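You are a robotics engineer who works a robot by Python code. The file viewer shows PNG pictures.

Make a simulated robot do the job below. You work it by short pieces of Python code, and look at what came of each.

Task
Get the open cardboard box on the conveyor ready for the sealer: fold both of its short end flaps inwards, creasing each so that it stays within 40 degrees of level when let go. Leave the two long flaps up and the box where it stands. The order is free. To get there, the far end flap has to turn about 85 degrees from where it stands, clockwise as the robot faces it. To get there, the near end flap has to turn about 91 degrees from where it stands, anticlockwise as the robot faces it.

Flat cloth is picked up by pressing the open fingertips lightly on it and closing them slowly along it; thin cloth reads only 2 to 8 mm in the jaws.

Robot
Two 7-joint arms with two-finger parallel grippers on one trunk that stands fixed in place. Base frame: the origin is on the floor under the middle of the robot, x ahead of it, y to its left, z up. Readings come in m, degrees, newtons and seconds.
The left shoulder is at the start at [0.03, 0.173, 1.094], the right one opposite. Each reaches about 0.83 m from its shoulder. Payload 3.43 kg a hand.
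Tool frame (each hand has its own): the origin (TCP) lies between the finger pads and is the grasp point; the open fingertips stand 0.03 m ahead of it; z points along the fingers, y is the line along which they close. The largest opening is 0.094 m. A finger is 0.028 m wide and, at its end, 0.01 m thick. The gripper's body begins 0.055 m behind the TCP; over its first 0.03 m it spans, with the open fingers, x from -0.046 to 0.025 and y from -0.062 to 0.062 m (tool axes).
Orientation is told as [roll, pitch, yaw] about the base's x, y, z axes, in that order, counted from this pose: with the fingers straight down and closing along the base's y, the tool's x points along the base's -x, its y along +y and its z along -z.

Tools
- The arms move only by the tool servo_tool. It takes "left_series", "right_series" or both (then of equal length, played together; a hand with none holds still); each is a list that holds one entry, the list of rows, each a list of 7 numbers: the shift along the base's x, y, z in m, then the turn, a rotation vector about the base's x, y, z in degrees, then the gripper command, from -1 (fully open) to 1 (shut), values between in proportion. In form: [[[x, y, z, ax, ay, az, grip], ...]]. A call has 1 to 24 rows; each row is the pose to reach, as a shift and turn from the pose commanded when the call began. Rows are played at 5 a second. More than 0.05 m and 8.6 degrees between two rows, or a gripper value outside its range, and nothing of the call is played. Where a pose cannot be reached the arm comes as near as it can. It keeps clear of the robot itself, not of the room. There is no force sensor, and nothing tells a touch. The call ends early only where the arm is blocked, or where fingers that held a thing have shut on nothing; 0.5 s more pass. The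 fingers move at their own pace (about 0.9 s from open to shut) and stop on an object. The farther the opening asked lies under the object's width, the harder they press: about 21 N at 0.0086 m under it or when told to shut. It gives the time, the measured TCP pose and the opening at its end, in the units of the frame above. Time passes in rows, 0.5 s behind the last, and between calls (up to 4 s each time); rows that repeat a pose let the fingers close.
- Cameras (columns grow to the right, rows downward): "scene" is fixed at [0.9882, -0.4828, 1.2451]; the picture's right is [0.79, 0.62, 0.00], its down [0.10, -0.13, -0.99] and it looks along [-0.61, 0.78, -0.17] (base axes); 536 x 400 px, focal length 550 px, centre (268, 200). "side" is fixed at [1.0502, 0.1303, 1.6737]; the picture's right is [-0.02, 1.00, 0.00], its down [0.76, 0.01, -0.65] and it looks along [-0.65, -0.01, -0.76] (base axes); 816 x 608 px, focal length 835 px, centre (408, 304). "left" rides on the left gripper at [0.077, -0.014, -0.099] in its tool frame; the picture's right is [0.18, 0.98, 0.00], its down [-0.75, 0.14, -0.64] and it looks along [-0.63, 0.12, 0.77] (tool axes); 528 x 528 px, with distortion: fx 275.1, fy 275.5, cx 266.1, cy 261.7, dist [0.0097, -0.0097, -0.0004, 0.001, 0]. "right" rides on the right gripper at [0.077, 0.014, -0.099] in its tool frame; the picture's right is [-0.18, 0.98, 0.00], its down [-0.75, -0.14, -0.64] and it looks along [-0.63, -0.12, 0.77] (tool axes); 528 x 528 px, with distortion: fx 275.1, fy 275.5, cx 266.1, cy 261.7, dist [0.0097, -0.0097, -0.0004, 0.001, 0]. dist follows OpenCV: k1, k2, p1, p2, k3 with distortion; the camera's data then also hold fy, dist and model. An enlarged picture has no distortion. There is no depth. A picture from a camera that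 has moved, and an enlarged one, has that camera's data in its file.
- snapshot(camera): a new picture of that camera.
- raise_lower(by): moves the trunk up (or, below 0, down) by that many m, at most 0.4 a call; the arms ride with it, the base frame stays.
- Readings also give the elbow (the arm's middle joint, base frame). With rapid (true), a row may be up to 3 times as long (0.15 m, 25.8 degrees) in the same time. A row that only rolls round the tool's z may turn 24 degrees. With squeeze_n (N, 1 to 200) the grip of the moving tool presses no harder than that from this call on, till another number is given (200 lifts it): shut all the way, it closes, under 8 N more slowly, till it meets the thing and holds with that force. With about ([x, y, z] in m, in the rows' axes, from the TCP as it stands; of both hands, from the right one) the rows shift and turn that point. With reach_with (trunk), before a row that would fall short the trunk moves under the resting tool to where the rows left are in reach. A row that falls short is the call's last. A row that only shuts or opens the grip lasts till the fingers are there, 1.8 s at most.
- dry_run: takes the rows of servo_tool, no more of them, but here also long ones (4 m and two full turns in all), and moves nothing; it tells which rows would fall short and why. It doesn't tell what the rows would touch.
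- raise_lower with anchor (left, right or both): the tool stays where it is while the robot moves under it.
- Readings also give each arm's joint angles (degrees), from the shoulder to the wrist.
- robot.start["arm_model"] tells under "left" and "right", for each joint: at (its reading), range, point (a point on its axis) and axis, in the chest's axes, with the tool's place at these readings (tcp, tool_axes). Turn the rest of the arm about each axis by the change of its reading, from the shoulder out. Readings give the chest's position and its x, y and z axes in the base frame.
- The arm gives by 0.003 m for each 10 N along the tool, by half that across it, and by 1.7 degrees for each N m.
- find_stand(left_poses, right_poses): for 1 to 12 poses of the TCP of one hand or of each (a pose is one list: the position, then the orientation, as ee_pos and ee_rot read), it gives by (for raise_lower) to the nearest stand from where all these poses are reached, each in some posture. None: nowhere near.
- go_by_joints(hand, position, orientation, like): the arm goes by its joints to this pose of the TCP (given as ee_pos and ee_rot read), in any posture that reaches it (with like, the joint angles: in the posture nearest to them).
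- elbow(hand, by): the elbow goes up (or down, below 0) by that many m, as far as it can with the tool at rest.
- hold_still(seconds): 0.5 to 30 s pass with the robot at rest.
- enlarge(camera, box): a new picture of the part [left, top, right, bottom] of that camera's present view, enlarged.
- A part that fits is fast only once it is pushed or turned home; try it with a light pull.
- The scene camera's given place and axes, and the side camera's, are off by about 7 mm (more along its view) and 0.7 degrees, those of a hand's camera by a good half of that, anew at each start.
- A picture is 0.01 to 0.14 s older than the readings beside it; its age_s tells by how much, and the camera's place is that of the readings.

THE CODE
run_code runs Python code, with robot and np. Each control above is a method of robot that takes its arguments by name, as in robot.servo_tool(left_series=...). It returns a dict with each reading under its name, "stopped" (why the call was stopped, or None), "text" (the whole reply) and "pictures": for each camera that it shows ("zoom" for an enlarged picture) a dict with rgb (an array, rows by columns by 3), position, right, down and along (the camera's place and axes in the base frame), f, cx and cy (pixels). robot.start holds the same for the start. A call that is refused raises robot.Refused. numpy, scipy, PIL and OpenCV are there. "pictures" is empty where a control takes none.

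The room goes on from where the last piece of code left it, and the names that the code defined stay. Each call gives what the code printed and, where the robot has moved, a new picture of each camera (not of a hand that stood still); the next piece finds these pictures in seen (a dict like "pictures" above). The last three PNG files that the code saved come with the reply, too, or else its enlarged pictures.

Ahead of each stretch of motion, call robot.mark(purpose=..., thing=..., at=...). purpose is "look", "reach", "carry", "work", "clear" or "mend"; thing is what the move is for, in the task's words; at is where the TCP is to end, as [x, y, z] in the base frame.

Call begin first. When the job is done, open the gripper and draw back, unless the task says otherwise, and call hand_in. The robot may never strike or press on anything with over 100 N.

Request:
begin()

```text
The code runs in /workdir/runs/start0.
t: 0.0
left_ee_pos: [0.4306, 0.3123, 1.218]
left_ee_rot: [0.0, -0.1, 0.0]
left_gripper_width: 0.094
left_joint angles: [3.4, 12.5, 1.2, 75.1, -20.3, 91.5, -2.9]
left_elbow: [0.1332, 0.2862, 1.3807]
right_ee_pos: [0.4167, -0.1051, 1.1899]
right_ee_rot: [-0.1, -0.1, -0.1]
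right_gripper_width: 0.0943
right_joint angles: [-24.0, 16.3, -0.5, 88.1, -18.3, 84.1, 26.7]
right_elbow: [0.1422, -0.2296, 1.3949]
trunk travel left (down, up): [-0.211, 0.199]
chest position: [-0.0014, 0.0004, 1.0948]
chest axes: [[1.0, 0.0, 0.0], [0.0, 1.0, 0.0], [0.0, 0.0, 1.0]]
at 0 s; pictures: scene, right, left, side
```

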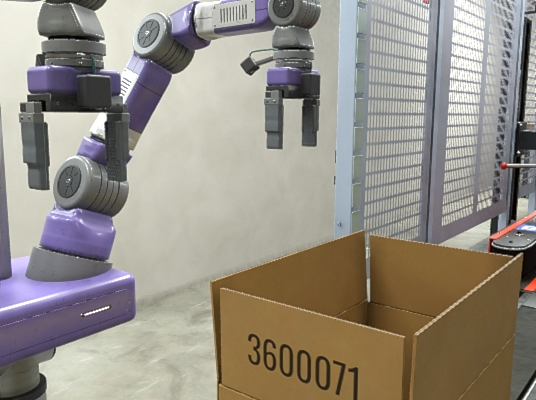

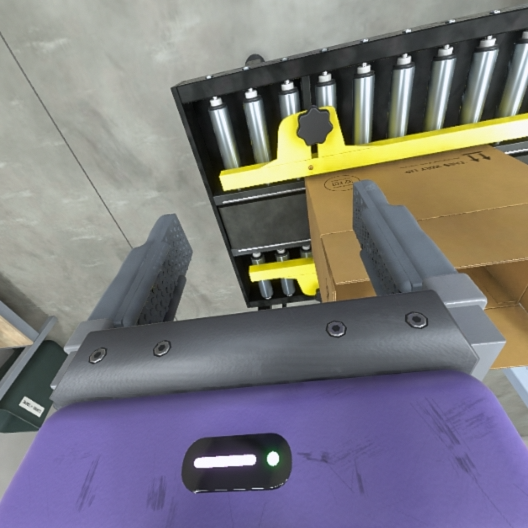

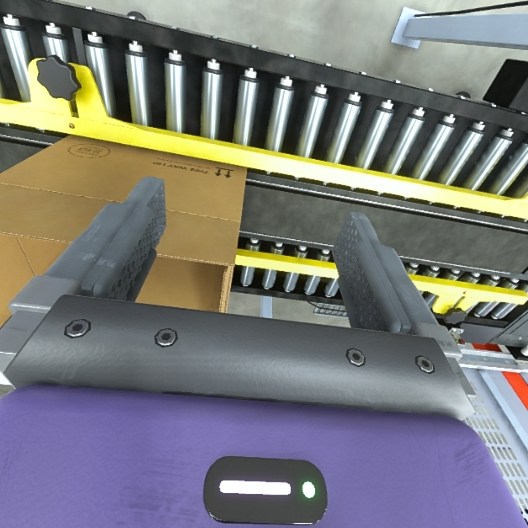

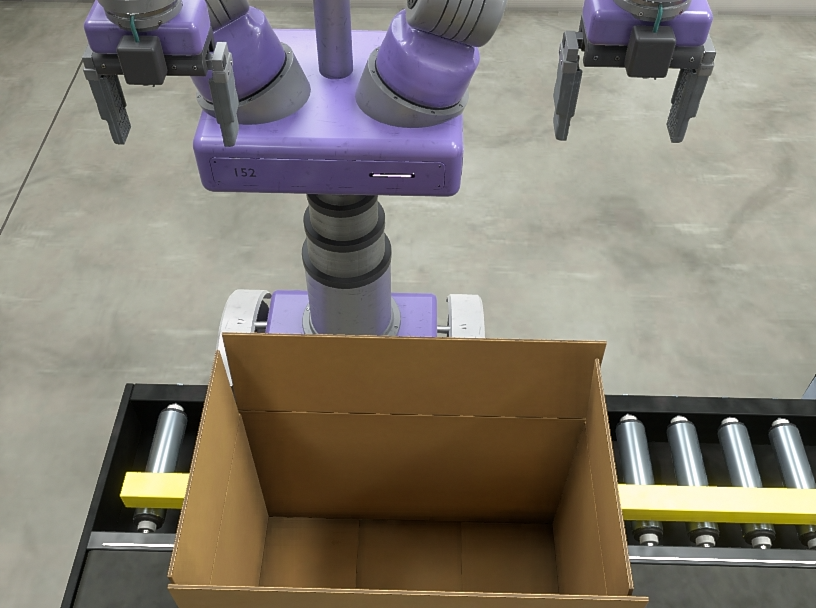

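```python
import numpy as np, json
from PIL import Image
S=robot.start
print(S.keys())
for k,v in S['pictures'].items():
    print(k,{a:(b if a!='rgb' else b.shape) for a,b in v.items()})
print(json.dumps(S['arm_model'],default=str)[:3500])
for c in ['scene','side']:
    im=Image.fromarray(S['pictures'][c]['rgb'])
    im.resize((im.width*2,im.height*2),Image.LANCZOS).save(f'{c}2.png')
```

```text
dict_keys(['stopped', 'text', 't', 'left_ee_pos', 'left_ee_rot', 'left_gripper_width', 'left_joint angles', 'left_elbow', 'right_ee_pos', 'right_ee_rot', 'right_gripper_width', 'right_joint angles', 'right_elbow', 'trunk travel left (down, up)', 'chest position', 'chest axes', 'pictures', 'arm_model'])
scene {'position': array([ 0.9882, -0.4828,  1.2451]), 'right': array([0.7868, 0.6173, 0.    ]), 'down': array([ 0.105 , -0.1338, -0.9854]), 'along': array([-0.6083,  0.7753, -0.17  ]), 'f': 549.5, 'cx': 268.0, 'cy': 200.0, 'age_s': 0.023, 'rgb': (400, 536, 3)}
right {'position': array([ 0.3401, -0.09  ,  1.2915]), 'right': array([1.846e-01, 9.828e-01, 1.000e-04]), 'down': array([ 0.754 , -0.1416,  0.6415]), 'along': array([ 0.6305, -0.1183, -0.7671]), 'f': 275.1, 'cx': 266.1, 'cy': 261.7, 'fy': 275.5, 'dist': array([ 0.0097, -0.0097, -0.0004,  0.001 ,  0.    ]), 'model': 'radial', 'age_s': 0.021, 'rgb': (528, 528, 3)}
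left {'position': array([0.3534, 0.2963, 1.3162]), 'right': array([-1.846e-01,  9.828e-01,  3.000e-04]), 'down': array([0.7536, 0.1414, 0.642 ]), 'along': array([ 0.631 ,  0.1187, -0.7667]), 'f': 275.1, 'cx': 266.1, 'cy': 261.7, 'fy': 275.5, 'dist': array([ 0.0097, -0.0097, -0.0004,  0.001 ,  0.    ]), 'model': 'radial', 'age_s': 0.028, 'rgb': (528, 528, 3)}
side {'position': array([1.0502, 0.1303, 1.6737]), 'right': array([-0.0197,  0.9998,  0.    ]), 'down': array([ 0.7639,  0.015 , -0.6451]), 'along': array([-0.645 , -0.0127, -0.7641]), 'f': 835.2, 'cx': 408.0, 'cy': 304.0, 'age_s': 0.051, 'rgb': (608, 816, 3)}
{"left": {"at": [3.41, 12.51, 1.2, 75.05, -20.3, 91.52, -2.95], "range": [[-129.0, 129.0], [-84.0, 118.0], [-147.0, 147.0], [2.0, 147.0], [-164.0, 164.0], [-115.0, 115.0], [-172.0, 172.0]], "point": [[0.03, 0.1192, -0.1485], [0.03, 0.1734, 0.0], [0.0509, 0.207, 0.0883], [0.1343, 0.2839, 0.2866], [0.2279, 0.301, 0.3224], [0.4299, 0.3114, 0.3278], [0.4299, 0.3114, 0.2578]], "axis": [[0.0, 0.3429, 0.9394], [-0.0595, 0.9377, -0.3423], [-0.2162, -0.3469, -0.9127], [-0.039, 0.9371, -0.3469], [-0.9983, -0.0514, -0.0266], [-0.0515, 0.9987, 0.0], [0.0, 0.0, 1.0]], "slides": [false, false, false, false, false, false, false], "tcp": [0.4299, 0.3114, 0.1228], "tool_axes": [[-1.0, 0.0, 0.0], [0.0, 1.0, 0.0], [0.0, 0.0, -1.0]]}, "right": {"at": [-23.95, 16.32, -0.52, 88.1, -18.28, 84.15, 26.68], "range": [[-129.0, 129.0], [-84.0, 118.0], [-147.0, 147.0], [2.0, 147.0], [-164.0, 164.0], [-115.0, 115.0], [-172.0, 172.0]], "point": [[0.03, -0.1192, -0.1485], [0.03, -0.1734, 0.0], [0.0548, -0.1949, 0.091], [0.1441, -0.2289, 0.2985], [0.2368, -0.1947, 0.3224], [0.4166, -0.1043, 0.3017], [0.4166, -0.1043, 0.2317]], "axis": [[0.0, 0.3429, -0.9394], [-0.406, 0.8585, 0.3134], [0.2568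, -0.2219, 0.9407], [-0.398, 0.8627, 0.3122], [0.8888, 0.4469, -0.1019], [-0.4492, 0.8934, 0.0001], [0.0, 0.0001, -1.0]], "slides": [false, false, false, false, false, false, false], "tcp": [0.4166, -0.1043, 0.0967], "tool_axes": [[-1.0, -0.0001, 0.0], [-0.0001, 1.0, 0.0001], [0.0, 0.0001, -1.0]]}}
at 0 s; pictures: scene2.png, side2.png
```

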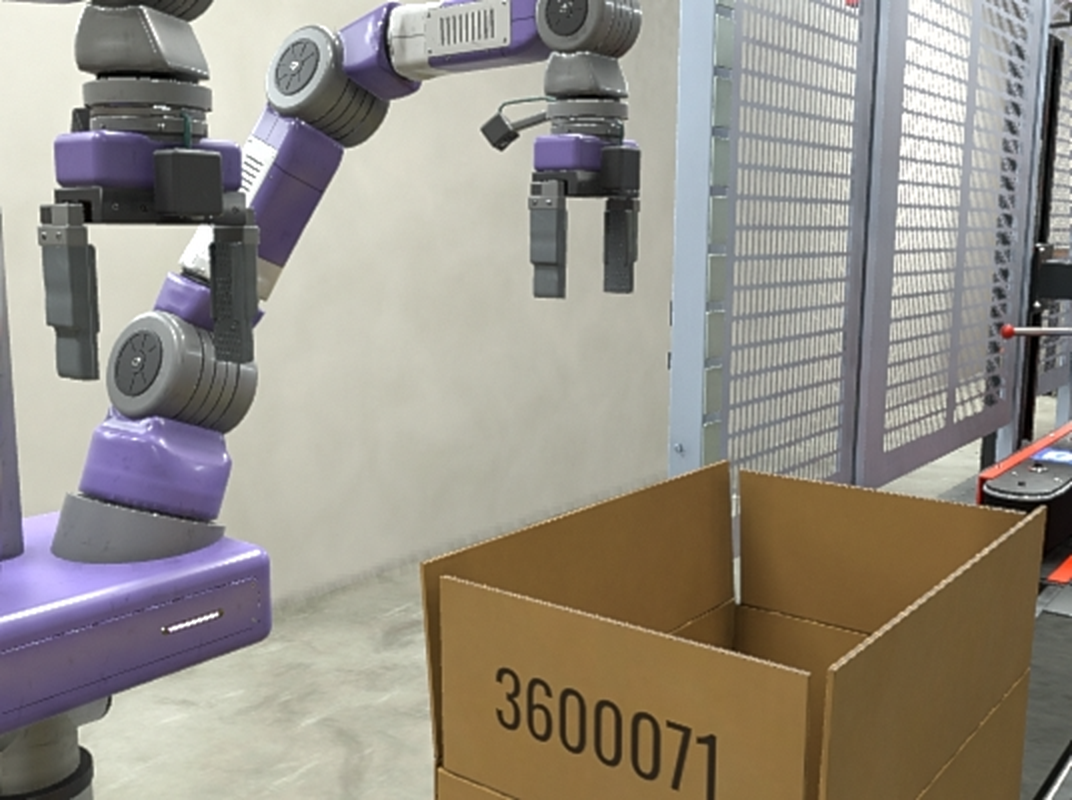

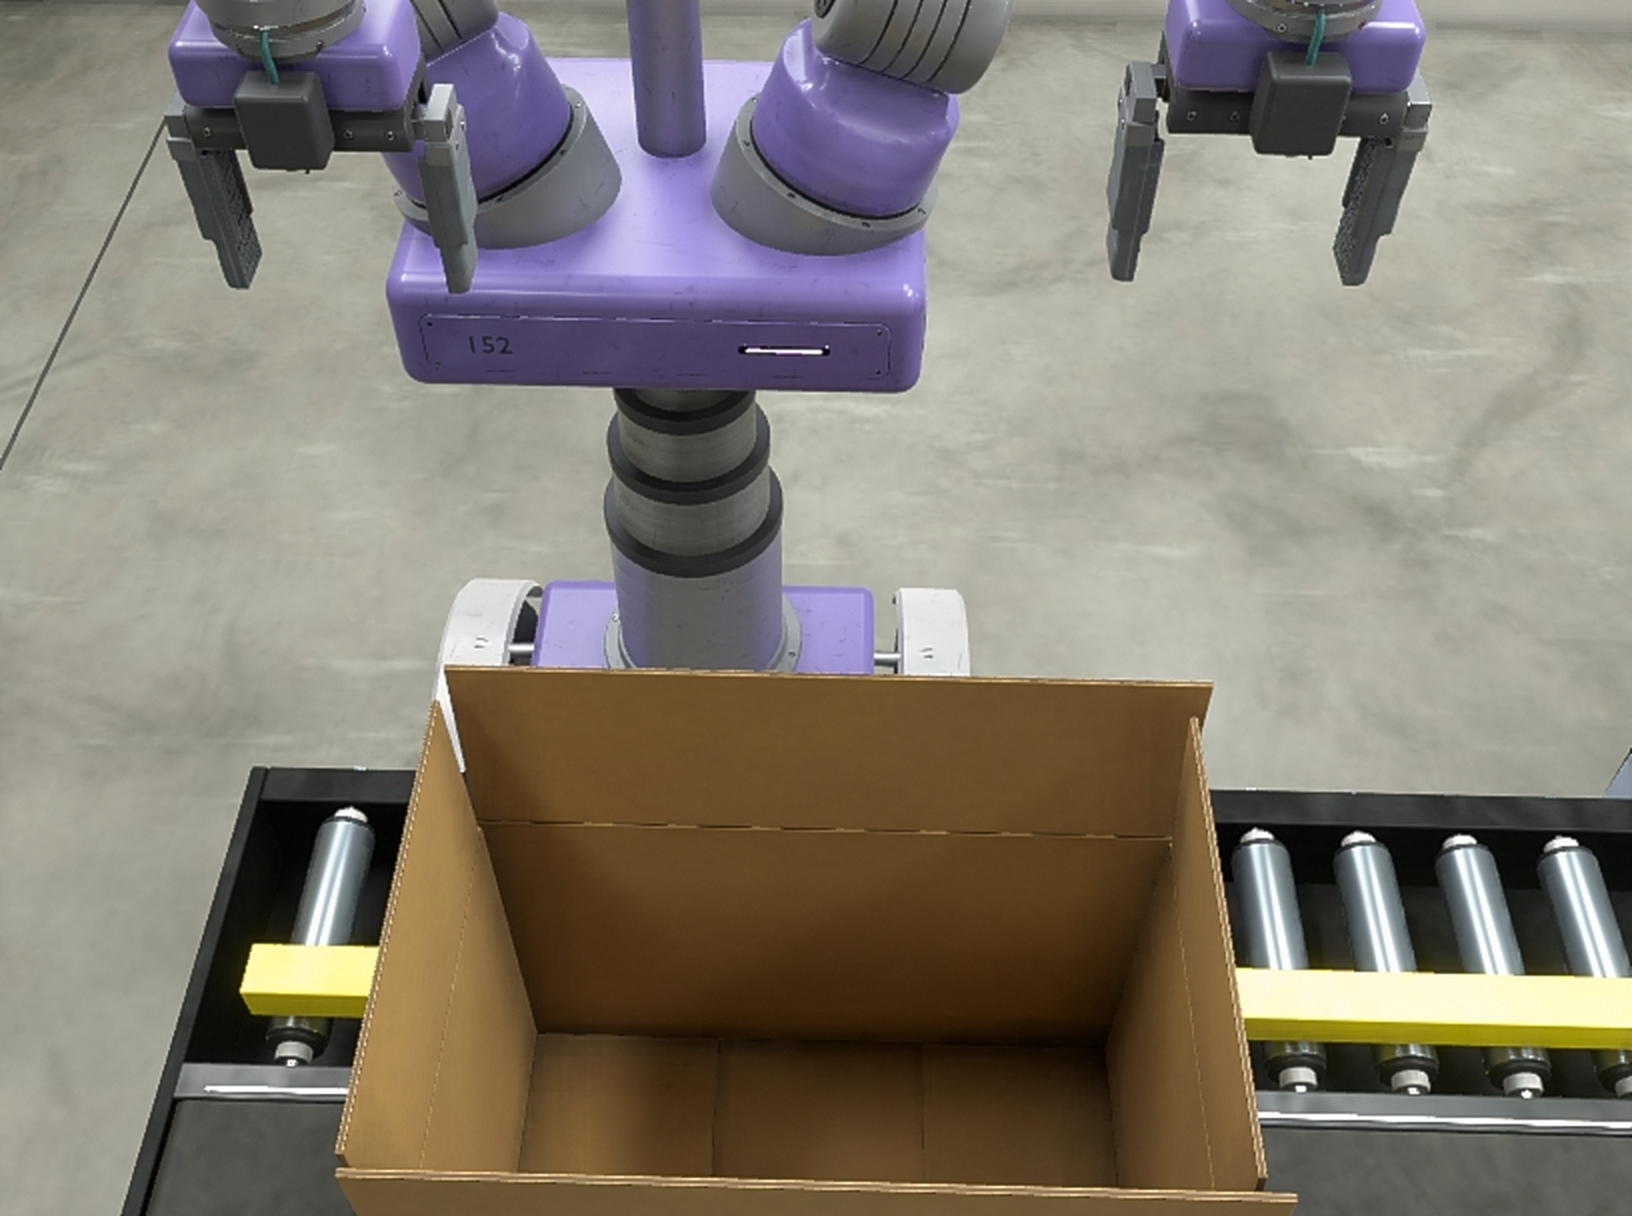

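```python
P=S['pictures']
import cv2
def ray(c,u,v):
    if 'dist' in c:
        K=np.array([[c['f'],0,c['cx']],[0,c['fy'],c['cy']],[0,0,1]])
        p=cv2.undistortPoints(np.array([[[u,v]]],float),K,np.array(c['dist']))[0,0]
    else: p=[(u-c['cx'])/c['f'],(v-c['cy'])/c['f']]
    d=np.array(c['along'])+p[0]*np.array(c['right'])+p[1]*np.array(c['down'])
    return np.array(c['position']),d/np.linalg.norm(d)
def proj(c,X):
    X=np.atleast_2d(X)-np.array(c['position'])
    q=np.stack([X@c['right'],X@c['down'],X@c['along']],1)
    if 'dist' in c:
        K=np.array([[c['f'],0,c['cx']],[0,c['fy'],c['cy']],[0,0,1]])
        return cv2.projectPoints(q,np.zeros(3),np.zeros(3),K,np.array(c['dist']))[0][:,0]
    return np.stack([c['cx']+c['f']*q[:,0]/q[:,2],c['cy']+c['f']*q[:,1]/q[:,2]],1)
def tri(obs):
    A=np.zeros((3,3));b=np.zeros(3);R=[]
    for c,u,v in obs:
        o,d=ray(c,u,v);M=np.eye(3)-np.outer(d,d);A+=M;b+=M@o;R.append((o,M))
    X=np.linalg.solve(A,b)
    return X,[float(np.linalg.norm(M@(X-o))) for o,M in R]
pts={'A':((443,577),(437,703)),'B':((809,675),(340,1158)),'C':((740,469),(1194,718)),'E':((422,562),(446,667)),'F':((727,461),(1213,684)),'G':((832,669),(336,1172)),'H':((1045,507),(1297,1197)),'hingeFar':((737,603),(1171,840)),'hingeNear':((439,767),(480,824))}
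for k,(a,b) in pts.items():
    X,r=tri([(P['scene'],a[0]/2,a[1]/2),(P['side'],b[0]/2,b[1]/2)])
    print(k,X.round(4),np.round(r,4))
for h in ['left','right']:
    p=np.array(S[h+'_ee_pos'])
    tips=np.array([p+[0,s*0.052,-0.03] for s in (-1,1)])
    for c in ['scene','side']: print(h,c,(2*proj(P[c],tips)).round(0).tolist())
for c in ['left','right']:
    im=Image.fromarray(S['pictures'][c]['rgb'])
    im.resize((im.width*2,im.height*2),Image.LANCZOS).save(f'{c}2.png')
```

```text
A [ 0.5849 -0.0555  1.046 ] [0.0024 0.0024]
B [ 0.8029 -0.057   1.0474] [0.0014 0.0014]
C [0.5821 0.299  1.0404] [0.002 0.002]
E [ 0.567  -0.0534  1.0505] [0.0024 0.0024]
F [0.564  0.31   1.0426] [0.0024 0.0024]
G [ 0.8115 -0.0555  1.0526] [0.0025 0.0025]
H [0.8102 0.3082 1.0449] [0.0017 0.0017]
hingeFar [0.5773 0.308  0.924 ] [0.0035 0.0035]
hingeNear [ 0.5777 -0.0543  0.9298] [0.003 0.003]
left scene [[560.0, 279.0], [628.0, 274.0]]
left side [[1125.0, 265.0], [1352.0, 268.0]]
right scene [[91.0, 365.0], [245.0, 347.0]]
right side [[246.0, 283.0], [461.0, 285.0]]
at 0 s; pictures: left2.png, right2.png
```

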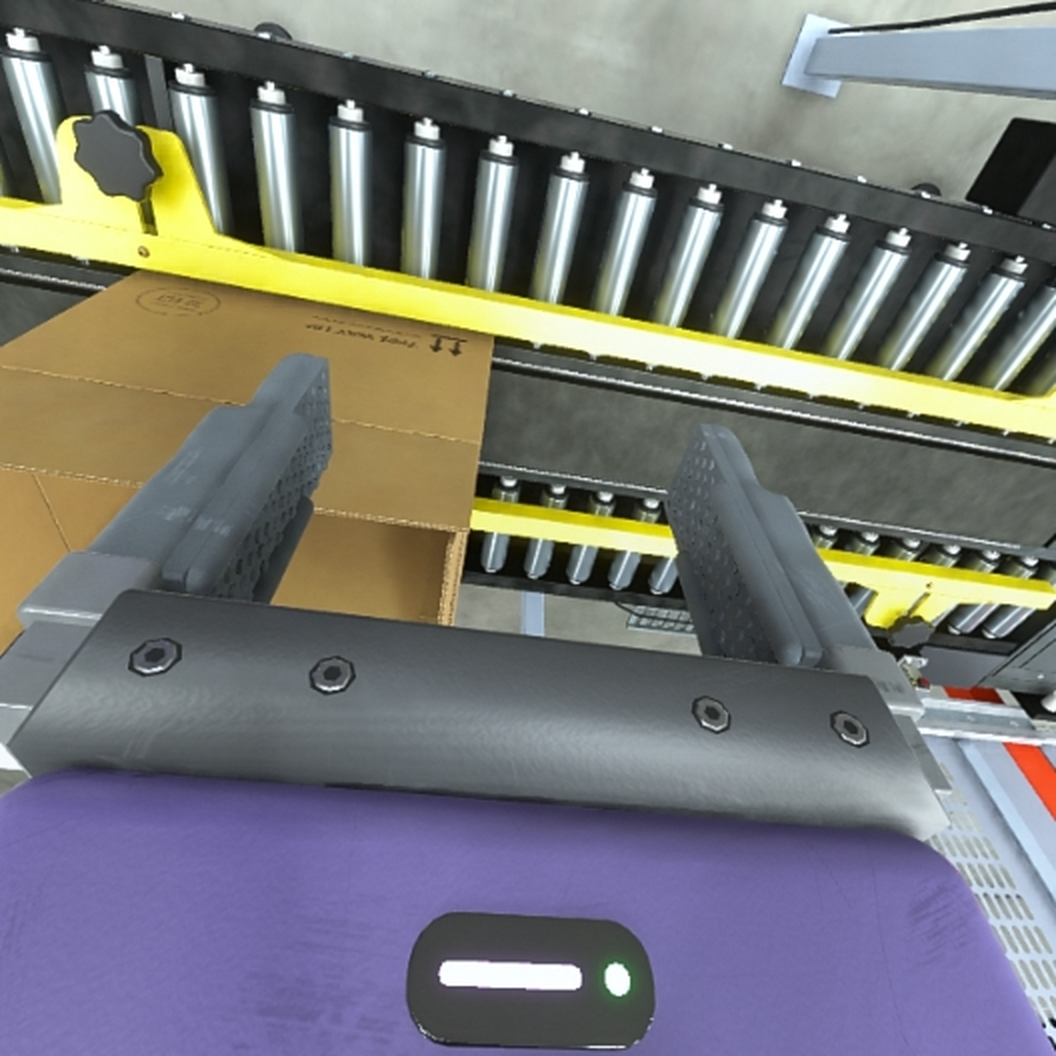

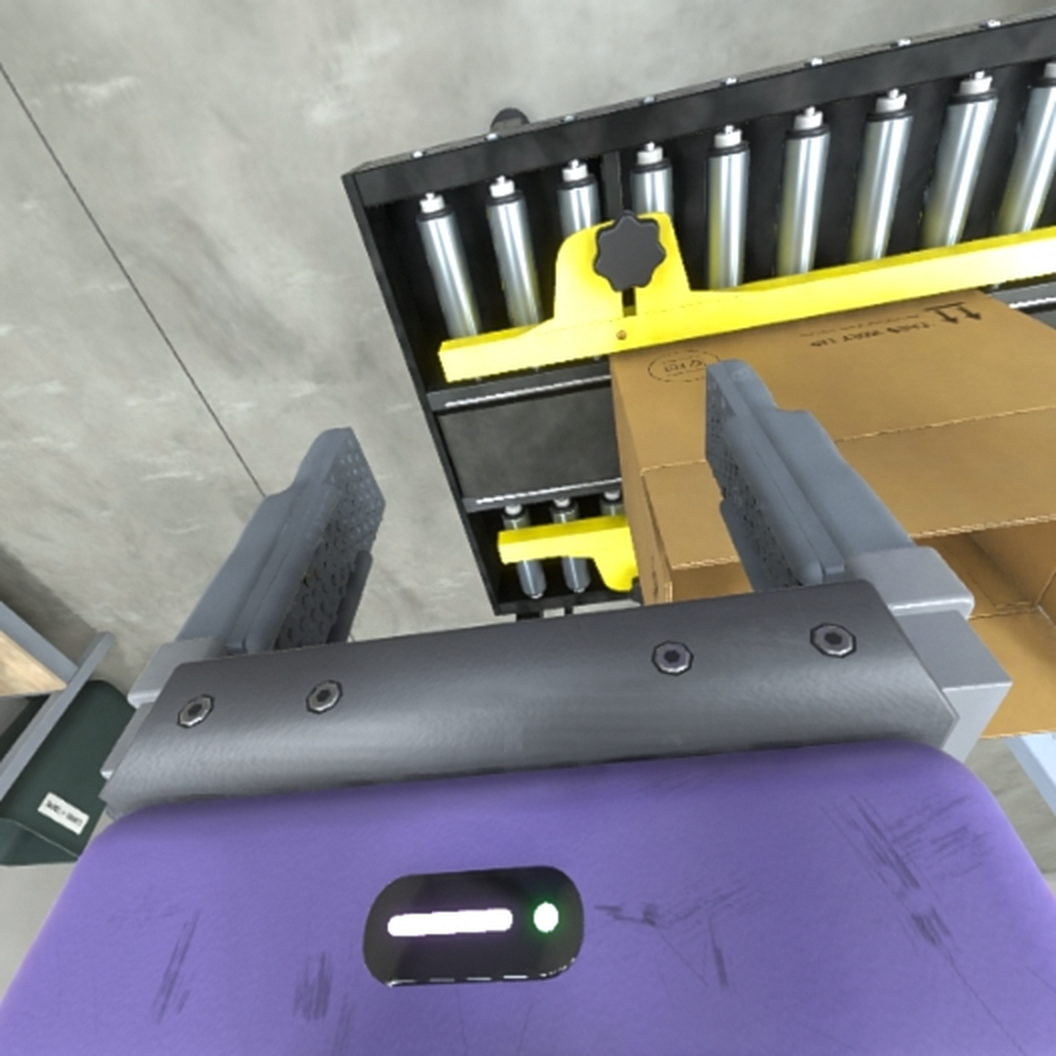

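```python
Z={}
Z['sl']=robot.enlarge(camera='scene',box=[180,0,340,160])['pictures']['zoom']
Z['sr']=robot.enlarge(camera='scene',box=[0,0,200,200])['pictures']['zoom']
Z['dl']=robot.enlarge(camera='side',box=[540,0,730,160])['pictures']['zoom']
for k,v in Z.items(): print(k,{a:(b if a!='rgb' else b.shape) for a,b in v.items()})
```

```text
sl {'position': array([ 0.9882, -0.4828,  1.2451]), 'right': array([0.7868, 0.6173, 0.    ]), 'down': array([ 0.105 , -0.1338, -0.9854]), 'along': array([-0.6083,  0.7753, -0.17  ]), 'f': 1373.7, 'cx': 288.0, 'cy': 500.0, 'age_s': 0.023, 'rgb': (400, 536, 3)}
sr {'position': array([ 0.9882, -0.4828,  1.2451]), 'right': array([0.7868, 0.6173, 0.    ]), 'down': array([ 0.105 , -0.1338, -0.9854]), 'along': array([-0.6083,  0.7753, -0.17  ]), 'f': 1099.0, 'cx': 536.0, 'cy': 400.0, 'age_s': 0.023, 'rgb': (400, 536, 3)}
dl {'position': array([1.0502, 0.1303, 1.6737]), 'right': array([-0.0197,  0.9998,  0.    ]), 'down': array([ 0.7639,  0.015 , -0.6451]), 'along': array([-0.645 , -0.0127, -0.7641]), 'f': 3173.9, 'cx': -454.6, 'cy': 1155.2, 'age_s': 0.051, 'rgb': (608, 816, 3)}
at 0 s; pictures: 002_zoom.png, 003_zoom.png, 004_zoom.png
```

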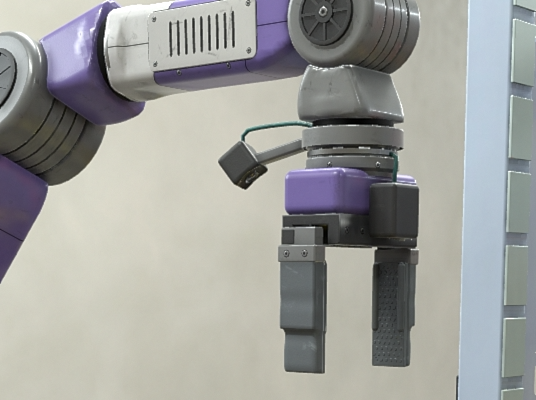

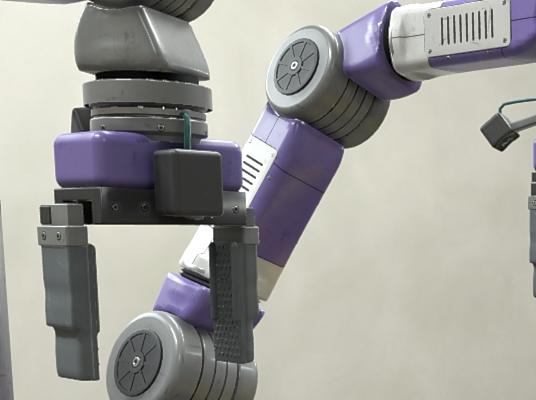

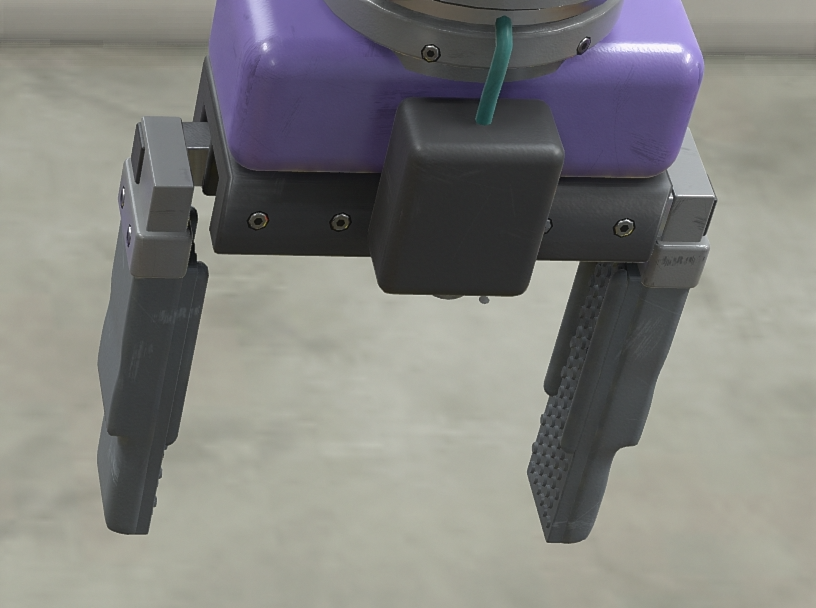

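```python
from scipy.spatial.transform import Rotation as Rot
from scipy.optimize import least_squares
cams=['scene','side','left','right']
def adj(c,p):
    c=dict(c);R=Rot.from_rotvec(p[3:]).as_matrix()
    c['position']=np.array(c['position'])+p[:3]
    for k in ('right','down','along'): c[k]=R@np.array(c[k])
    return c
def boxpts(b):
    cx,cy,yaw,L,W,zh,fl,aN,aF,a0,a1,ins=b
    R=Rot.from_euler('z',yaw).as_matrix();o=np.array([cx,cy,zh]);s,c=np.sin,np.cos
    d={'A':[-W/2+ins,-L/2+fl*s(aN),fl*c(aN)],'B':[W/2-ins,-L/2+fl*s(aN),fl*c(aN)],
       'C':[-W/2+ins,L/2-fl*s(aF),fl*c(aF)],'D':[W/2-ins,L/2-fl*s(aF),fl*c(aF)],
       'E':[-W/2+fl*s(a0),-L/2,fl*c(a0)],'F':[-W/2+fl*s(a0),L/2,fl*c(a0)],
       'G':[W/2-fl*s(a1),-L/2,fl*c(a1)],'H':[W/2-fl*s(a1),L/2,fl*c(a1)],
       'hingeFar':[-W/2,L/2,0],'hingeNear':[-W/2,-L/2,0],'hF2':[W/2,L/2,0],'hN2':[W/2,-L/2,0]}
    return {k:o+R@np.array(v) for k,v in d.items()}
obs=[]
for k,(a,b) in pts.items(): obs+= [('scene',k,a),('side',k,b)]
obs+=[('side','D',(1263,1180)),('scene','hF2',(1030,668)),('left','F',(470,529)),('left','hingeFar',(479,442)),('right','E',(672,567)),('right','hingeNear',(641,469))]
pl=np.array([0.4303,0.3118,1.2175]);pr=np.array([0.4166,-0.1047,1.1907])
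known={'l0':pl+[0,-.052,-.03],'l1':pl+[0,.052,-.03],'r0':pr+[0,-.052,-.03],'r1':pr+[0,.052,-.03]}
for k in list(known): known[k+'f']=known[k]+[0.012,0,0]
obs+=[('scene','l0',(549,297)),('scene','l1',(619,292)),('scene','r0',(78,378)),('scene','r1',(235,360)),('side','l0f',(1122,280)),('side','l1f',(1353,285)),('side','r0f',(239,288)),('side','r1f',(459,293))]
def res(x):
    B=boxpts(x[:12]);B.update(known)
    C={c:adj(P[c],x[12+6*i:18+6*i]) for i,c in enumerate(cams)}
    r=[]
    for c,k,uv in obs: r+=list((proj(C[c],B[k])[0]-np.array(uv)/2)/(1.5 if k in known else 1.0))
    for i,c in enumerate(cams):
        s=1 if i<2 else .6
        r+=list(x[12+6*i:15+6*i]/(0.005*s))+list(x[15+6*i:18+6*i]/(np.radians(.5)*s))
    return np.array(r)
x0=np.r_[0.693,0.127,0,0.363,0.233,0.927,0.118,0,0.08,-.1,0,0.006,np.zeros(24)]
sol=least_squares(res,x0);bx=sol.x[:12]
sd=np.sqrt(np.diag(np.linalg.inv(sol.jac.T@sol.jac)))
print(bx.round(4),np.degrees(bx[[2,7,8,9,10]]).round(1));print(sd[:12].round(4));print(sol.cost)
CORR={c:sol.x[12+6*i:18+6*i] for i,c in enumerate(cams)}
for c in cams: print(c,CORR[c][:3].round(4),np.degrees(CORR[c][3:]).round(2))
for k,v in boxpts(bx).items(): print(k,v.round(4))
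print(res(sol.x)[:2*len(obs)].round(1))
```

```text
[ 0.702   0.1278 -0.001   0.3571  0.2294  0.9419  0.1168 -0.0169  0.0959
 -0.0998  0.0045  0.0076] [-0.1 -1.   5.5 -5.7  0.3]
[0.0012 0.0011 0.003  0.0012 0.0015 0.0015 0.0009 0.0059 0.0064 0.0076
 0.0081 0.0008]
28.140165790368133
scene [0.0015 0.0034 0.0018] [ 0.72  0.29 -0.23]
side [ 0.002  -0.0007  0.001 ] [ 0.3  -0.12  0.15]
left [-0.0002  0.0049 -0.0007] [ 0.31 -0.02  0.2 ]
right [-0.0012  0.0006 -0.0018] [0.06 0.08 0.04]
A [ 0.5946 -0.0527  1.0587]
B [ 0.809  -0.0529  1.0587]
C [0.595  0.2953 1.0581]
D [0.8093 0.295  1.0581]
E [ 0.5755 -0.0507  1.0581]
F [0.5758 0.3065 1.0581]
G [ 0.816  -0.0509  1.0587]
H [0.8163 0.3062 1.0587]
hingeFar [0.5874 0.3064 0.9419]
hingeNear [ 0.5871 -0.0507  0.9419]
hF2 [0.8169 0.3062 0.9419]
hN2 [ 0.8165 -0.0509  0.9419]
[ 0.4 -2.  -1.1 -1.2  1.6 -2.3 -0.9 -1.2  0.9 -1.2 -0.4 -0.1 -0.5  2.2
  0.1  0.7 -0.   0.  -0.4  0.5 -1.2  2.   1.8  1.  -0.9  0.2 -0.4  0.5
 -0.9 -0.9  1.   0.3 -0.3 -0.1 -0.3  0.4 -0.  -0.4  0.6  1.3  0.1 -0.5
  0.7  0.7 -0.3 -0.6  0.5  0.4  0.5 -0.1  0.  -0.3  0.4  0.7 -0.4  0.8
  0.9 -0.4 -0.  -0.7  0.4  0.4 -0.5  0. ]
at 0 s; pictures: none, as the robot has not moved
```

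```python
AM=S['arm_model'];chest=np.array([0,0,1.0945])
def fk(h,q,chest=chest):
    m=AM[h];R=np.eye(3);t=np.zeros(3);ptsj=[];ax=[]
    for i in range(7):
        p=np.array(m['point'][i]);a=np.array(m['axis'][i]);a/=np.linalg.norm(a)
        ptsj.append(R@p+t+chest);ax.append(R@a)
        Ri=Rot.from_rotvec(a*np.radians(q[i]-m['at'][i])).as_matrix()
        t=R@(p-Ri@p)+t;R=R@Ri
    return R@np.array(m['tcp'])+t+chest,R@np.array(m['tool_axes']).T,np.array(ptsj),np.array(ax)
for e in [2,10,15,20,25,30,40,50,60]:
    q=list(AM['left']['at']);q[3]=e;_,_,J,_=fk('left',q);print(e,np.linalg.norm(J[5]-J[1]).round(4))
R0=np.diag([-1.,1,-1])
SG={'right':1,'left':-1}   # inward direction along y
HY={'right':-0.0508,'left':0.3063};HZ=0.941
def ori(h,tilt,roll,yaw=90):
    s=SG[h]
    return (Rot.from_euler('x',s*roll,degrees=True)*Rot.from_euler('y',-tilt,degrees=True)*Rot.from_euler('z',s*yaw,degrees=True)).as_matrix()@R0
tipc=np.array([[a*.013,b*.010,.03] for a in(-1,1) for b in(-1,1)])
def pose(h,th,r,x,R,gap=0):
    # fingertip centre at radius r along the flap, its lowest corner on the flap's outer face
    s=SG[h];t=np.radians(th)
    u=np.array([0,s*np.sin(t),np.cos(t)]);n=np.array([0,-s*np.cos(t),np.sin(t)])
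    off=-min(((tipc-[0,0,.03])@R.T)@n)
    tip=np.array([x,HY[h],HZ])+r*u+(off+0.002+gap)*n
    return tip-0.03*R[:,2]
B=boxpts(bx)
def quad(a,b,c,d,n=60,m=25):
    u=np.linspace(0,1,n)[:,None,None];v=np.linspace(0,1,m)[None,:,None]
    return ((1-v)*((1-u)*a+u*b)+v*((1-u)*c+u*d)).reshape(-1,3)
LONG=np.vstack([quad(B['hingeNear'],B['hingeFar'],B['E'],B['F'],90),quad(B['hN2'],B['hF2'],B['G'],B['H'],90)])
RIM=np.vstack([np.linspace(B['hingeNear'],B['hN2'],60),np.linspace(B['hingeFar'],B['hF2'],60)])
def dbox(Q,lo,hi): return np.linalg.norm(np.maximum(np.maximum(np.array(lo)-Q,Q-np.array(hi)),0),axis=1).min()
def dseg(Q,a,b,r):
    t=np.clip((Q-a)@(b-a)/((b-a)@(b-a)),0,1);return np.linalg.norm(Q-a-t[:,None]*(b-a),axis=1).min()-r
def clear(h,p,R,O=None,elbow=None):
    O=np.vstack([LONG,RIM]) if O is None else O
    Q=(O-p)@R;cy=.016*SG[h]
    w=p-0.205*R[:,2];sh=np.array([0.03,-SG[h]*.1734,1.0945])
    e=(w+sh)/2+[0,0,.03] if elbow is None else elbow
    return dict(fing=dbox(Q,[-.015,-.016,-.055],[.015,.016,.03]),body=dbox(Q,[-.028,-.056,-.106],[.028,.056,-.055]),blk=dbox(Q,[-.048,-.018,-.1],[0,.018,-.055]),
      cam=dbox(Q,[.03,cy-.02,-.135],[.106,cy+.02,-.088]),fl=dseg(Q,np.array([0,0,-.12]),np.array([0,0,-.2]),.038),wr=np.linalg.norm(O-w,axis=1).min()-.048,fore=dseg(O,w,e,.036)),np.linalg.norm(w-sh)
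for h in ['left','right']:
    out=[]
    for x in [.68,.69,.70,.71,.72,.73,.74]:
      for tilt in [15,20,25,30,35,40]:
        for roll in [0,10,20,25,30]:
          for yaw in [60,75,90,105]:
            R=ori(h,tilt,roll,yaw);p=pose(h,135,.062,x,R);c,d=clear(h,p,R)
            if d<.612 and c['fing']>.006:
                c2={k:v for k,v in c.items() if k!='fing'};k=min(c2,key=c2.get);out.append((round(c2[k],4),k,x,tilt,roll,yaw,round(d,3),round(c['fing'],3)))
    out.sort(reverse=True);print(h);[print(o) for o in out[:14]]
```

```text
2 0.6212
10 0.6239
15 0.624
20 0.623
25 0.6207
30 0.6173
40 0.607
50 0.592
60 0.5726
left
(np.float64(0.0307), 'body', 0.71, 20, 0, 90, np.float64(0.606), np.float64(0.038))
(np.float64(0.0291), 'fore', 0.73, 25, 0, 90, np.float64(0.606), np.float64(0.039))
(np.float64(0.0286), 'fore', 0.72, 25, 0, 90, np.float64(0.597), np.float64(0.039))
(np.float64(0.0283), 'fore', 0.73, 25, 0, 75, np.float64(0.606), np.float64(0.034))
(np.float64(0.0262), 'body', 0.73, 25, 0, 105, np.float64(0.606), np.float64(0.036))
(np.float64(0.0262), 'body', 0.71, 20, 10, 90, np.float64(0.612), np.float64(0.032))
(np.float64(0.0259), 'body', 0.72, 25, 0, 105, np.float64(0.596), np.float64(0.036))
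(np.float64(0.0257), 'body', 0.71, 20, 0, 105, np.float64(0.606), np.float64(0.035))
(np.float64(0.0254), 'body', 0.71, 20, 0, 75, np.float64(0.606), np.float64(0.034))
(np.float64(0.0252), 'body', 0.71, 20, 10, 75, np.float64(0.612), np.float64(0.028))
(np.float64(0.025), 'fore', 0.72, 25, 10, 75, np.float64(0.602), np.float64(0.028))
(np.float64(0.0246), 'cam', 0.72, 25, 0, 75, np.float64(0.597), np.float64(0.034))
(np.float64(0.0224), 'body', 0.72, 25, 10, 90, np.float64(0.602), np.float64(0.033))
(np.float64(0.0222), 'body', 0.71, 20, 10, 105, np.float64(0.612), np.float64(0.03))
right
(np.float64(0.0251), 'fore', 0.72, 25, 10, 75, np.float64(0.607), np.float64(0.028))
(np.float64(0.0249), 'body', 0.71, 20, 20, 75, np.float64(0.608), np.float64(0.021))
(np.float64(0.0247), 'fore', 0.73, 25, 20, 60, np.float64(0.61), np.float64(0.02))
(np.float64(0.0245), 'body', 0.71, 20, 20, 60, np.float64(0.609), np.float64(0.02))
(np.float64(0.0241), 'body', 0.71, 20, 25, 60, np.float64(0.606), np.float64(0.016))
(np.float64(0.0226), 'body', 0.73, 25, 20, 75, np.float64(0.61), np.float64(0.021))
(np.float64(0.0222), 'wr', 0.72, 25, 20, 60, np.float64(0.6), np.float64(0.02))
(np.float64(0.0222), 'body', 0.72, 25, 10, 90, np.float64(0.608), np.float64(0.033))
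(np.float64(0.0218), 'body', 0.73, 25, 25, 60, np.float64(0.607), np.float64(0.016))
(np.float64(0.0218), 'body', 0.72, 25, 25, 60, np.float64(0.597), np.float64(0.016))
(np.float64(0.0217), 'wr', 0.72, 25, 20, 75, np.float64(0.6), np.float64(0.021))
(np.float64(0.0211), 'body', 0.71, 20, 25, 75, np.float64(0.606), np.float64(0.017))
(np.float64(0.0205), 'body', 0.71, 20, 30, 60, np.float64(0.604), np.float64(0.012))
(np.float64(0.0205), 'body', 0.7, 20, 10, 90, np.float64(0.606), np.float64(0.032))
at 0 s; pictures: none, as the robot has not moved
```

```python
from scipy.spatial.transform import Slerp
CMD={'left':(np.array([0.4300,0.3115,1.2176]),R0.copy()),'right':(np.array([0.4166,-0.1045,1.1911]),R0.copy())}
def rows(h,path,start=None):
    p0,Rs=start or CMD[h]
    return [[*map(float,p-p0),*map(float,Rot.from_matrix(R@Rs.T).as_rotvec(degrees=True)),float(g)] for p,R,g in path]
def ease(n,a=0.25):
    t=(np.arange(n)+.5)/n;v=np.minimum(1,np.minimum(t,1-t)/a);return np.cumsum(v)/v.sum()
XT=0.72
def foldpose(h,th,gap=0):
    tilt=np.interp(th,[0,135],[35,25]);roll=np.interp(th,[0,135],[15,10 if h=='right' else 3]);yaw=np.interp(th,[0,135],[88,82])
    r=np.interp(th,[0,60,135],[.094,.085,.062])
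    R=ori(h,tilt,roll,yaw);return pose(h,th,r,XT,R,gap),R
def flap(h,th):
    t=np.radians(th);u=np.array([0,SG[h]*np.sin(t),np.cos(t)])*.117
    a=np.array([.5946,HY[h],HZ]);b=np.array([.809,HY[h],HZ]);return quad(a,b,a+u,b+u)
TH0={'right':-1,'left':5}
APP={}
for h in ['left','right']:
    p0,Rs=CMD[h];p3,R3=foldpose(h,TH0[h],.02)
    p1=p0+np.array([.12,-SG[h]*.02,0]);p2=p3+np.array([-.05,-SG[h]*.02,.06])
    sl=Slerp([0,1],Rot.from_matrix([Rs,R3]));path=[]
    for i,s in enumerate(np.clip(ease(16),0,1)):
        p=(1-s)**3*p0+3*(1-s)**2*s*p1+3*(1-s)*s*s*p2+s**3*p3
        path.append((p,sl(s).as_matrix(),min(1,-1+2*(i+1)/7)))
    APP[h]=path;print(h,p3.round(3))
    O=np.vstack([LONG,RIM,flap(h,TH0[h])])
    print([round(min(clear(h,p,R,O)[0].values()),3) for p,R,g in path])
    print(np.linalg.norm(np.diff([p0]+[p for p,_,_ in path],axis=0),axis=1).max(),np.linalg.norm(np.diff(np.array(rows(h,path))[:,3:6],axis=0),axis=1).max())
    for th in [TH0[h],15,30,45,60,75,90,105,120,135]:
        p,R=foldpose(h,th);c,d=clear(h,p,R);c2,_=clear(h,p,R,flap(h,th))
        print(th,p.round(3),round(d,3),min(c,key=c.get),round(min(c.values()),3),{k:round(float(v),3) for k,v in c2.items() if k in('fing','body','blk')})
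full={h:APP[h][1::2]+[(*foldpose(h,th),1) for th in np.linspace(TH0[h],135,14)] for h in APP}
r=robot.dry_run(left_series=[rows('left',full['left'])],right_series=[rows('right',full['right'])]);print(r['text'])
```

```text
left [0.703 0.341 1.061]
[np.float64(0.181), np.float64(0.173), np.float64(0.16), np.float64(0.143), np.float64(0.124), np.float64(0.106), np.float64(0.089), np.float64(0.076), np.float64(0.065), np.float64(0.051), np.float64(0.038), np.float64(0.028), np.float64(0.025), np.float64(0.022), np.float64(0.02), np.float64(0.019)]
0.02960862363969238 7.479518761141224
5 [0.703 0.321 1.059] 0.602 body 0.052 {'fing': 0.0, 'body': 0.022, 'blk': 0.043}
15 [0.703 0.304 1.058] 0.599 body 0.049 {'fing': 0.0, 'body': 0.026, 'blk': 0.047}
30 [0.704 0.28  1.051] 0.594 body 0.043 {'fing': 0.0, 'body': 0.032, 'blk': 0.053}
45 [0.704 0.259 1.037] 0.59 body 0.038 {'fing': 0.0, 'body': 0.039, 'blk': 0.059}
60 [0.705 0.243 1.019] 0.587 body 0.03 {'fing': 0.0, 'body': 0.045, 'blk': 0.065}
75 [0.705 0.234 0.995] 0.586 body 0.026 {'fing': 0.0, 'body': 0.052, 'blk': 0.07}
90 [0.706 0.234 0.976] 0.587 body 0.026 {'fing': 0.0, 'body': 0.053, 'blk': 0.075}
105 [0.706 0.237 0.96 ] 0.59 body 0.026 {'fing': 0.001, 'body': 0.049, 'blk': 0.075}
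120 [0.707 0.244 0.946] 0.594 body 0.027 {'fing': 0.001, 'body': 0.043, 'blk': 0.071}
135 [0.707 0.254 0.934] 0.598 body 0.027 {'fing': 0.0, 'body': 0.034, 'blk': 0.062}
right [ 0.703 -0.095  1.058]
[np.float64(0.178), np.float64(0.17), np.float64(0.156), np.float64(0.137), np.float64(0.117), np.float64(0.099), np.float64(0.085), np.float64(0.073), np.float64(0.061), np.float64(0.049), np.float64(0.037), np.float64(0.028), np.float64(0.024), np.float64(0.021), np.float64(0.02), np.float64(0.019)]
0.029751500109911132 7.495462873570596
-1 [ 0.703 -0.075  1.058] 0.572 body 0.053 {'fing': 0.0, 'body': 0.02, 'blk': 0.041}
15 [ 0.703 -0.049  1.058] 0.579 body 0.05 {'fing': 0.0, 'body': 0.026, 'blk': 0.047}
30 [ 0.704 -0.025  1.051] 0.586 body 0.043 {'fing': 0.0, 'body': 0.033, 'blk': 0.053}
45 [ 0.704 -0.004  1.037] 0.592 body 0.037 {'fing': 0.0, 'body': 0.04, 'blk': 0.06}
60 [0.705 0.012 1.018] 0.597 body 0.029 {'fing': 0.0, 'body': 0.046, 'blk': 0.066}
75 [0.705 0.02  0.994] 0.6 body 0.026 {'fing': 0.0, 'body': 0.053, 'blk': 0.072}
90 [0.706 0.02  0.977] 0.602 body 0.026 {'fing': 0.001, 'body': 0.051, 'blk': 0.075}
105 [0.706 0.016 0.96 ] 0.604 body 0.026 {'fing': 0.0, 'body': 0.046, 'blk': 0.073}
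120 [0.707 0.009 0.946] 0.606 body 0.027 {'fing': 0.001, 'body': 0.038, 'blk': 0.067}
135 [ 0.707 -0.002  0.934] 0.607 fore 0.026 {'fing': 0.0, 'body': 0.028, 'blk': 0.056}
every row is in reach
at 0 s; pictures: scene, side
```

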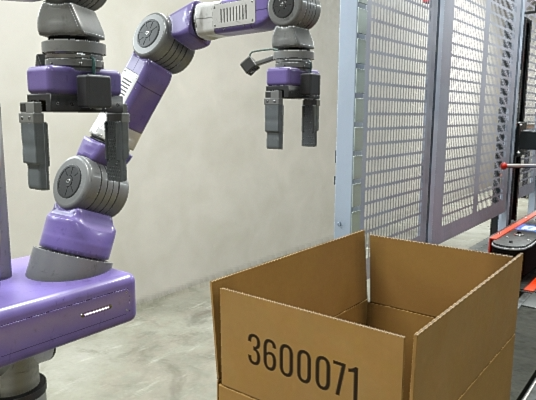

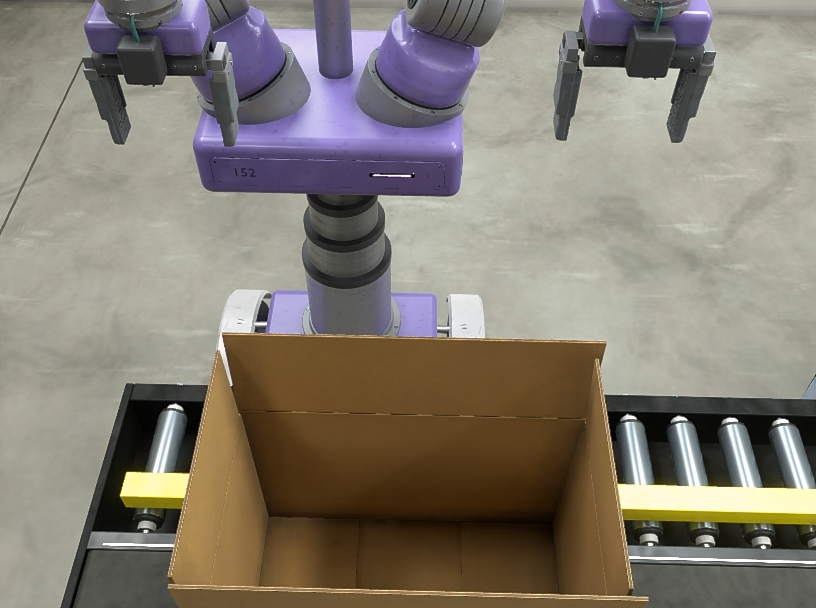

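```python
def go(paths,**kw):
    r=robot.servo_tool(**{h+'_series':[rows(h,p)] for h,p in paths.items()},**kw)
    for h,p in paths.items(): CMD[h]=(p[-1][0].copy(),p[-1][1].copy())
    print(r['text'])
    for h in paths: print(h,'aim',CMD[h][0].round(4),Rot.from_matrix(CMD[h][1]@R0.T).as_euler('xyz',degrees=True).round(1))
    return r
robot.mark(purpose='reach',thing='both short end flaps',at=[float(v) for v in APP['right'][-1][0]])
r=go(APP)
```

```text
t: 3.7
left_ee_pos: [0.7032, 0.3411, 1.06]
left_ee_rot: [34.2, -15.6, -88.3]
left_gripper_width: 0.0
left_joint angles: [22.8, 54.3, 23.0, 38.3, -18.1, 54.8, -98.6]
left_elbow: [0.2955, 0.3217, 1.2159]
right_ee_pos: [0.703, -0.0938, 1.0602]
right_ee_rot: [-34.6, -16.4, 88.3]
right_gripper_width: 0.0
right_joint angles: [0.1, 50.9, 16.1, 60.9, -33.4, 38.3, -62.3]
right_elbow: [0.3021, -0.2249, 1.263]
left joints allow a turn about the tool's z of: [80.0, -290.0]
right joints allow a turn about the tool's z of: [280.0, -120.0]
trunk travel left (down, up): [-0.211, 0.199]
chest position: [-0.0016, 0.0003, 1.0948]
chest axes: [[1.0, 0.0, 0.0003], [0.0, 1.0, 0.0001], [-0.0003, -0.0001, 1.0]]
left aim [0.703  0.3406 1.061 ] [ 34.1 -15.8 -88.1]
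right aim [ 0.7028 -0.0951  1.0581] [-34.5 -16.1  88.3]
at 4 s; pictures: scene, right, left, side
```

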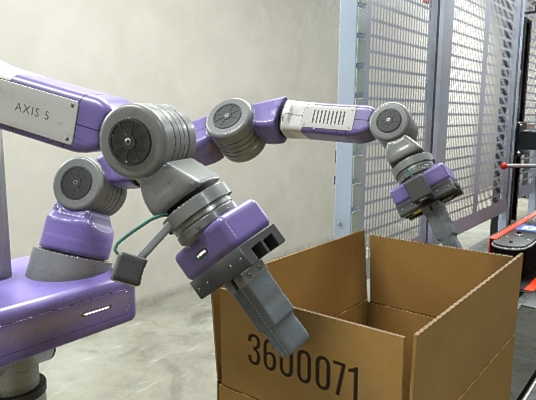

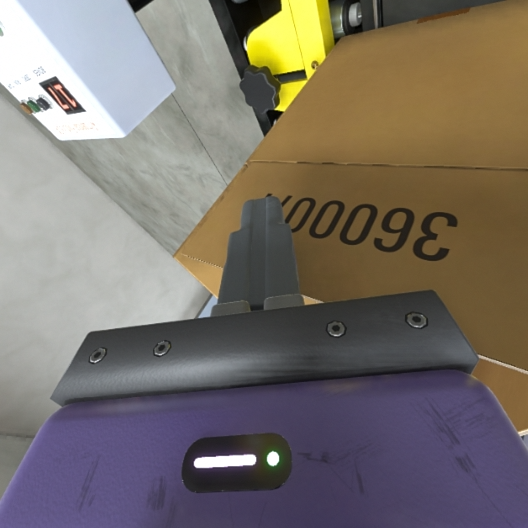

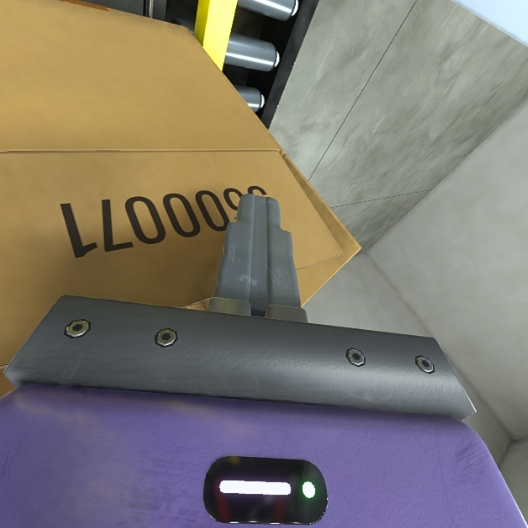

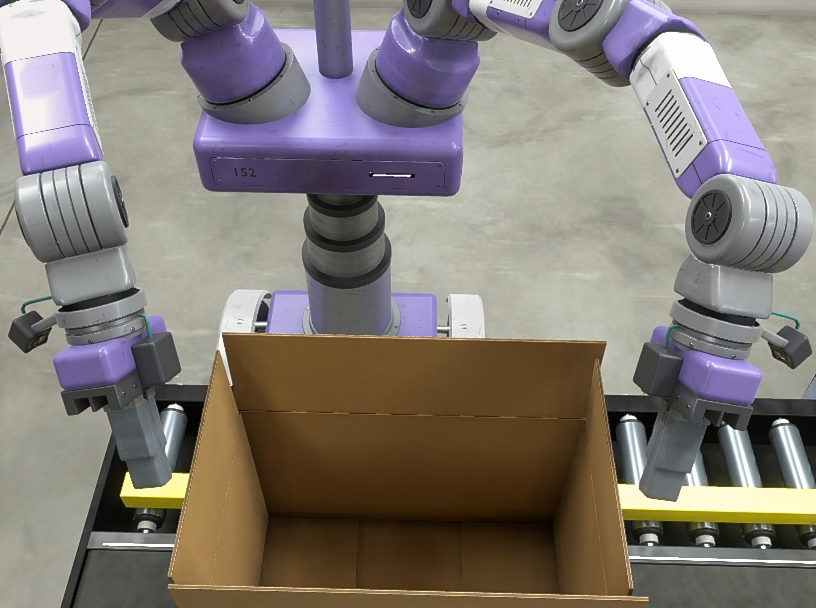

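```python
P1=dict(seen)
def overlay(c,name,corr=None,extra=[]):
    cc=adj(c,corr) if corr is not None else c
    im=cv2.resize(c['rgb'],None,fx=2,fy=2,interpolation=cv2.INTER_CUBIC)
    E=[('hingeNear','hN2'),('hingeFar','hF2'),('hingeNear','hingeFar'),('hN2','hF2'),('A','B'),('C','D'),('E','F'),('G','H'),('G','hN2'),('H','hF2')]
    for a,b in [(B[a],B[b]) for a,b in E]+extra:
        X=np.linspace(a,b,40);X=X[(X-cc['position'])@cc['along']>0.03]
        if len(X):
            for u,v in proj(cc,X): 
                if abs(u)<2000 and abs(v)<2000: cv2.circle(im,(int(2*u),int(2*v)),2,(255,0,0),-1)
    Image.fromarray(im).save(name)
overlay(P1['left'],'ol.png');overlay(P1['right'],'or.png')
SC=adj(P['scene'],CORR['scene']);SD=adj(P['side'],CORR['side'])
print('G',tri([(P1['right'],174,256),(SC,416,334.5),(SD,168,586)]),B['G'])
print('H',tri([(P1['left'],361,249),(SC,522.5,253.5),(SD,648.5,598.5)]),B['H'])
for h,uvs in {'right':[(249,162),(400,164),(520,168)],'left':[(281,151),(150,150),(5,151)]}.items():
    for uv in uvs:
        o,d=ray(P1[h],*uv);print(h,(o+d*(HY[h]-SG[h]*.0015-o[1])/d[1]).round(4))
```

```text
G (array([ 0.81585129, -0.05055889,  1.06005462]), [0.001387982677903625, 0.0009612923213398115, 0.0013744074871725525]) [ 0.81599196 -0.05091839  1.05866987]
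H (array([0.81601628, 0.30516574, 1.05862869]), [0.0026454261668997932, 0.0017733088604676571, 0.0013622950943508961]) [0.81634443 0.3062175  1.05866987]
right [ 0.8076 -0.0523  0.9481]
right [ 0.6769 -0.0523  0.9443]
right [ 0.615  -0.0523  0.9443]
left [0.8049 0.3078 0.9431]
left [0.6901 0.3078 0.9409]
left [0.6144 0.3078 0.9409]
at 4 s; pictures: ol.png, or.png
```

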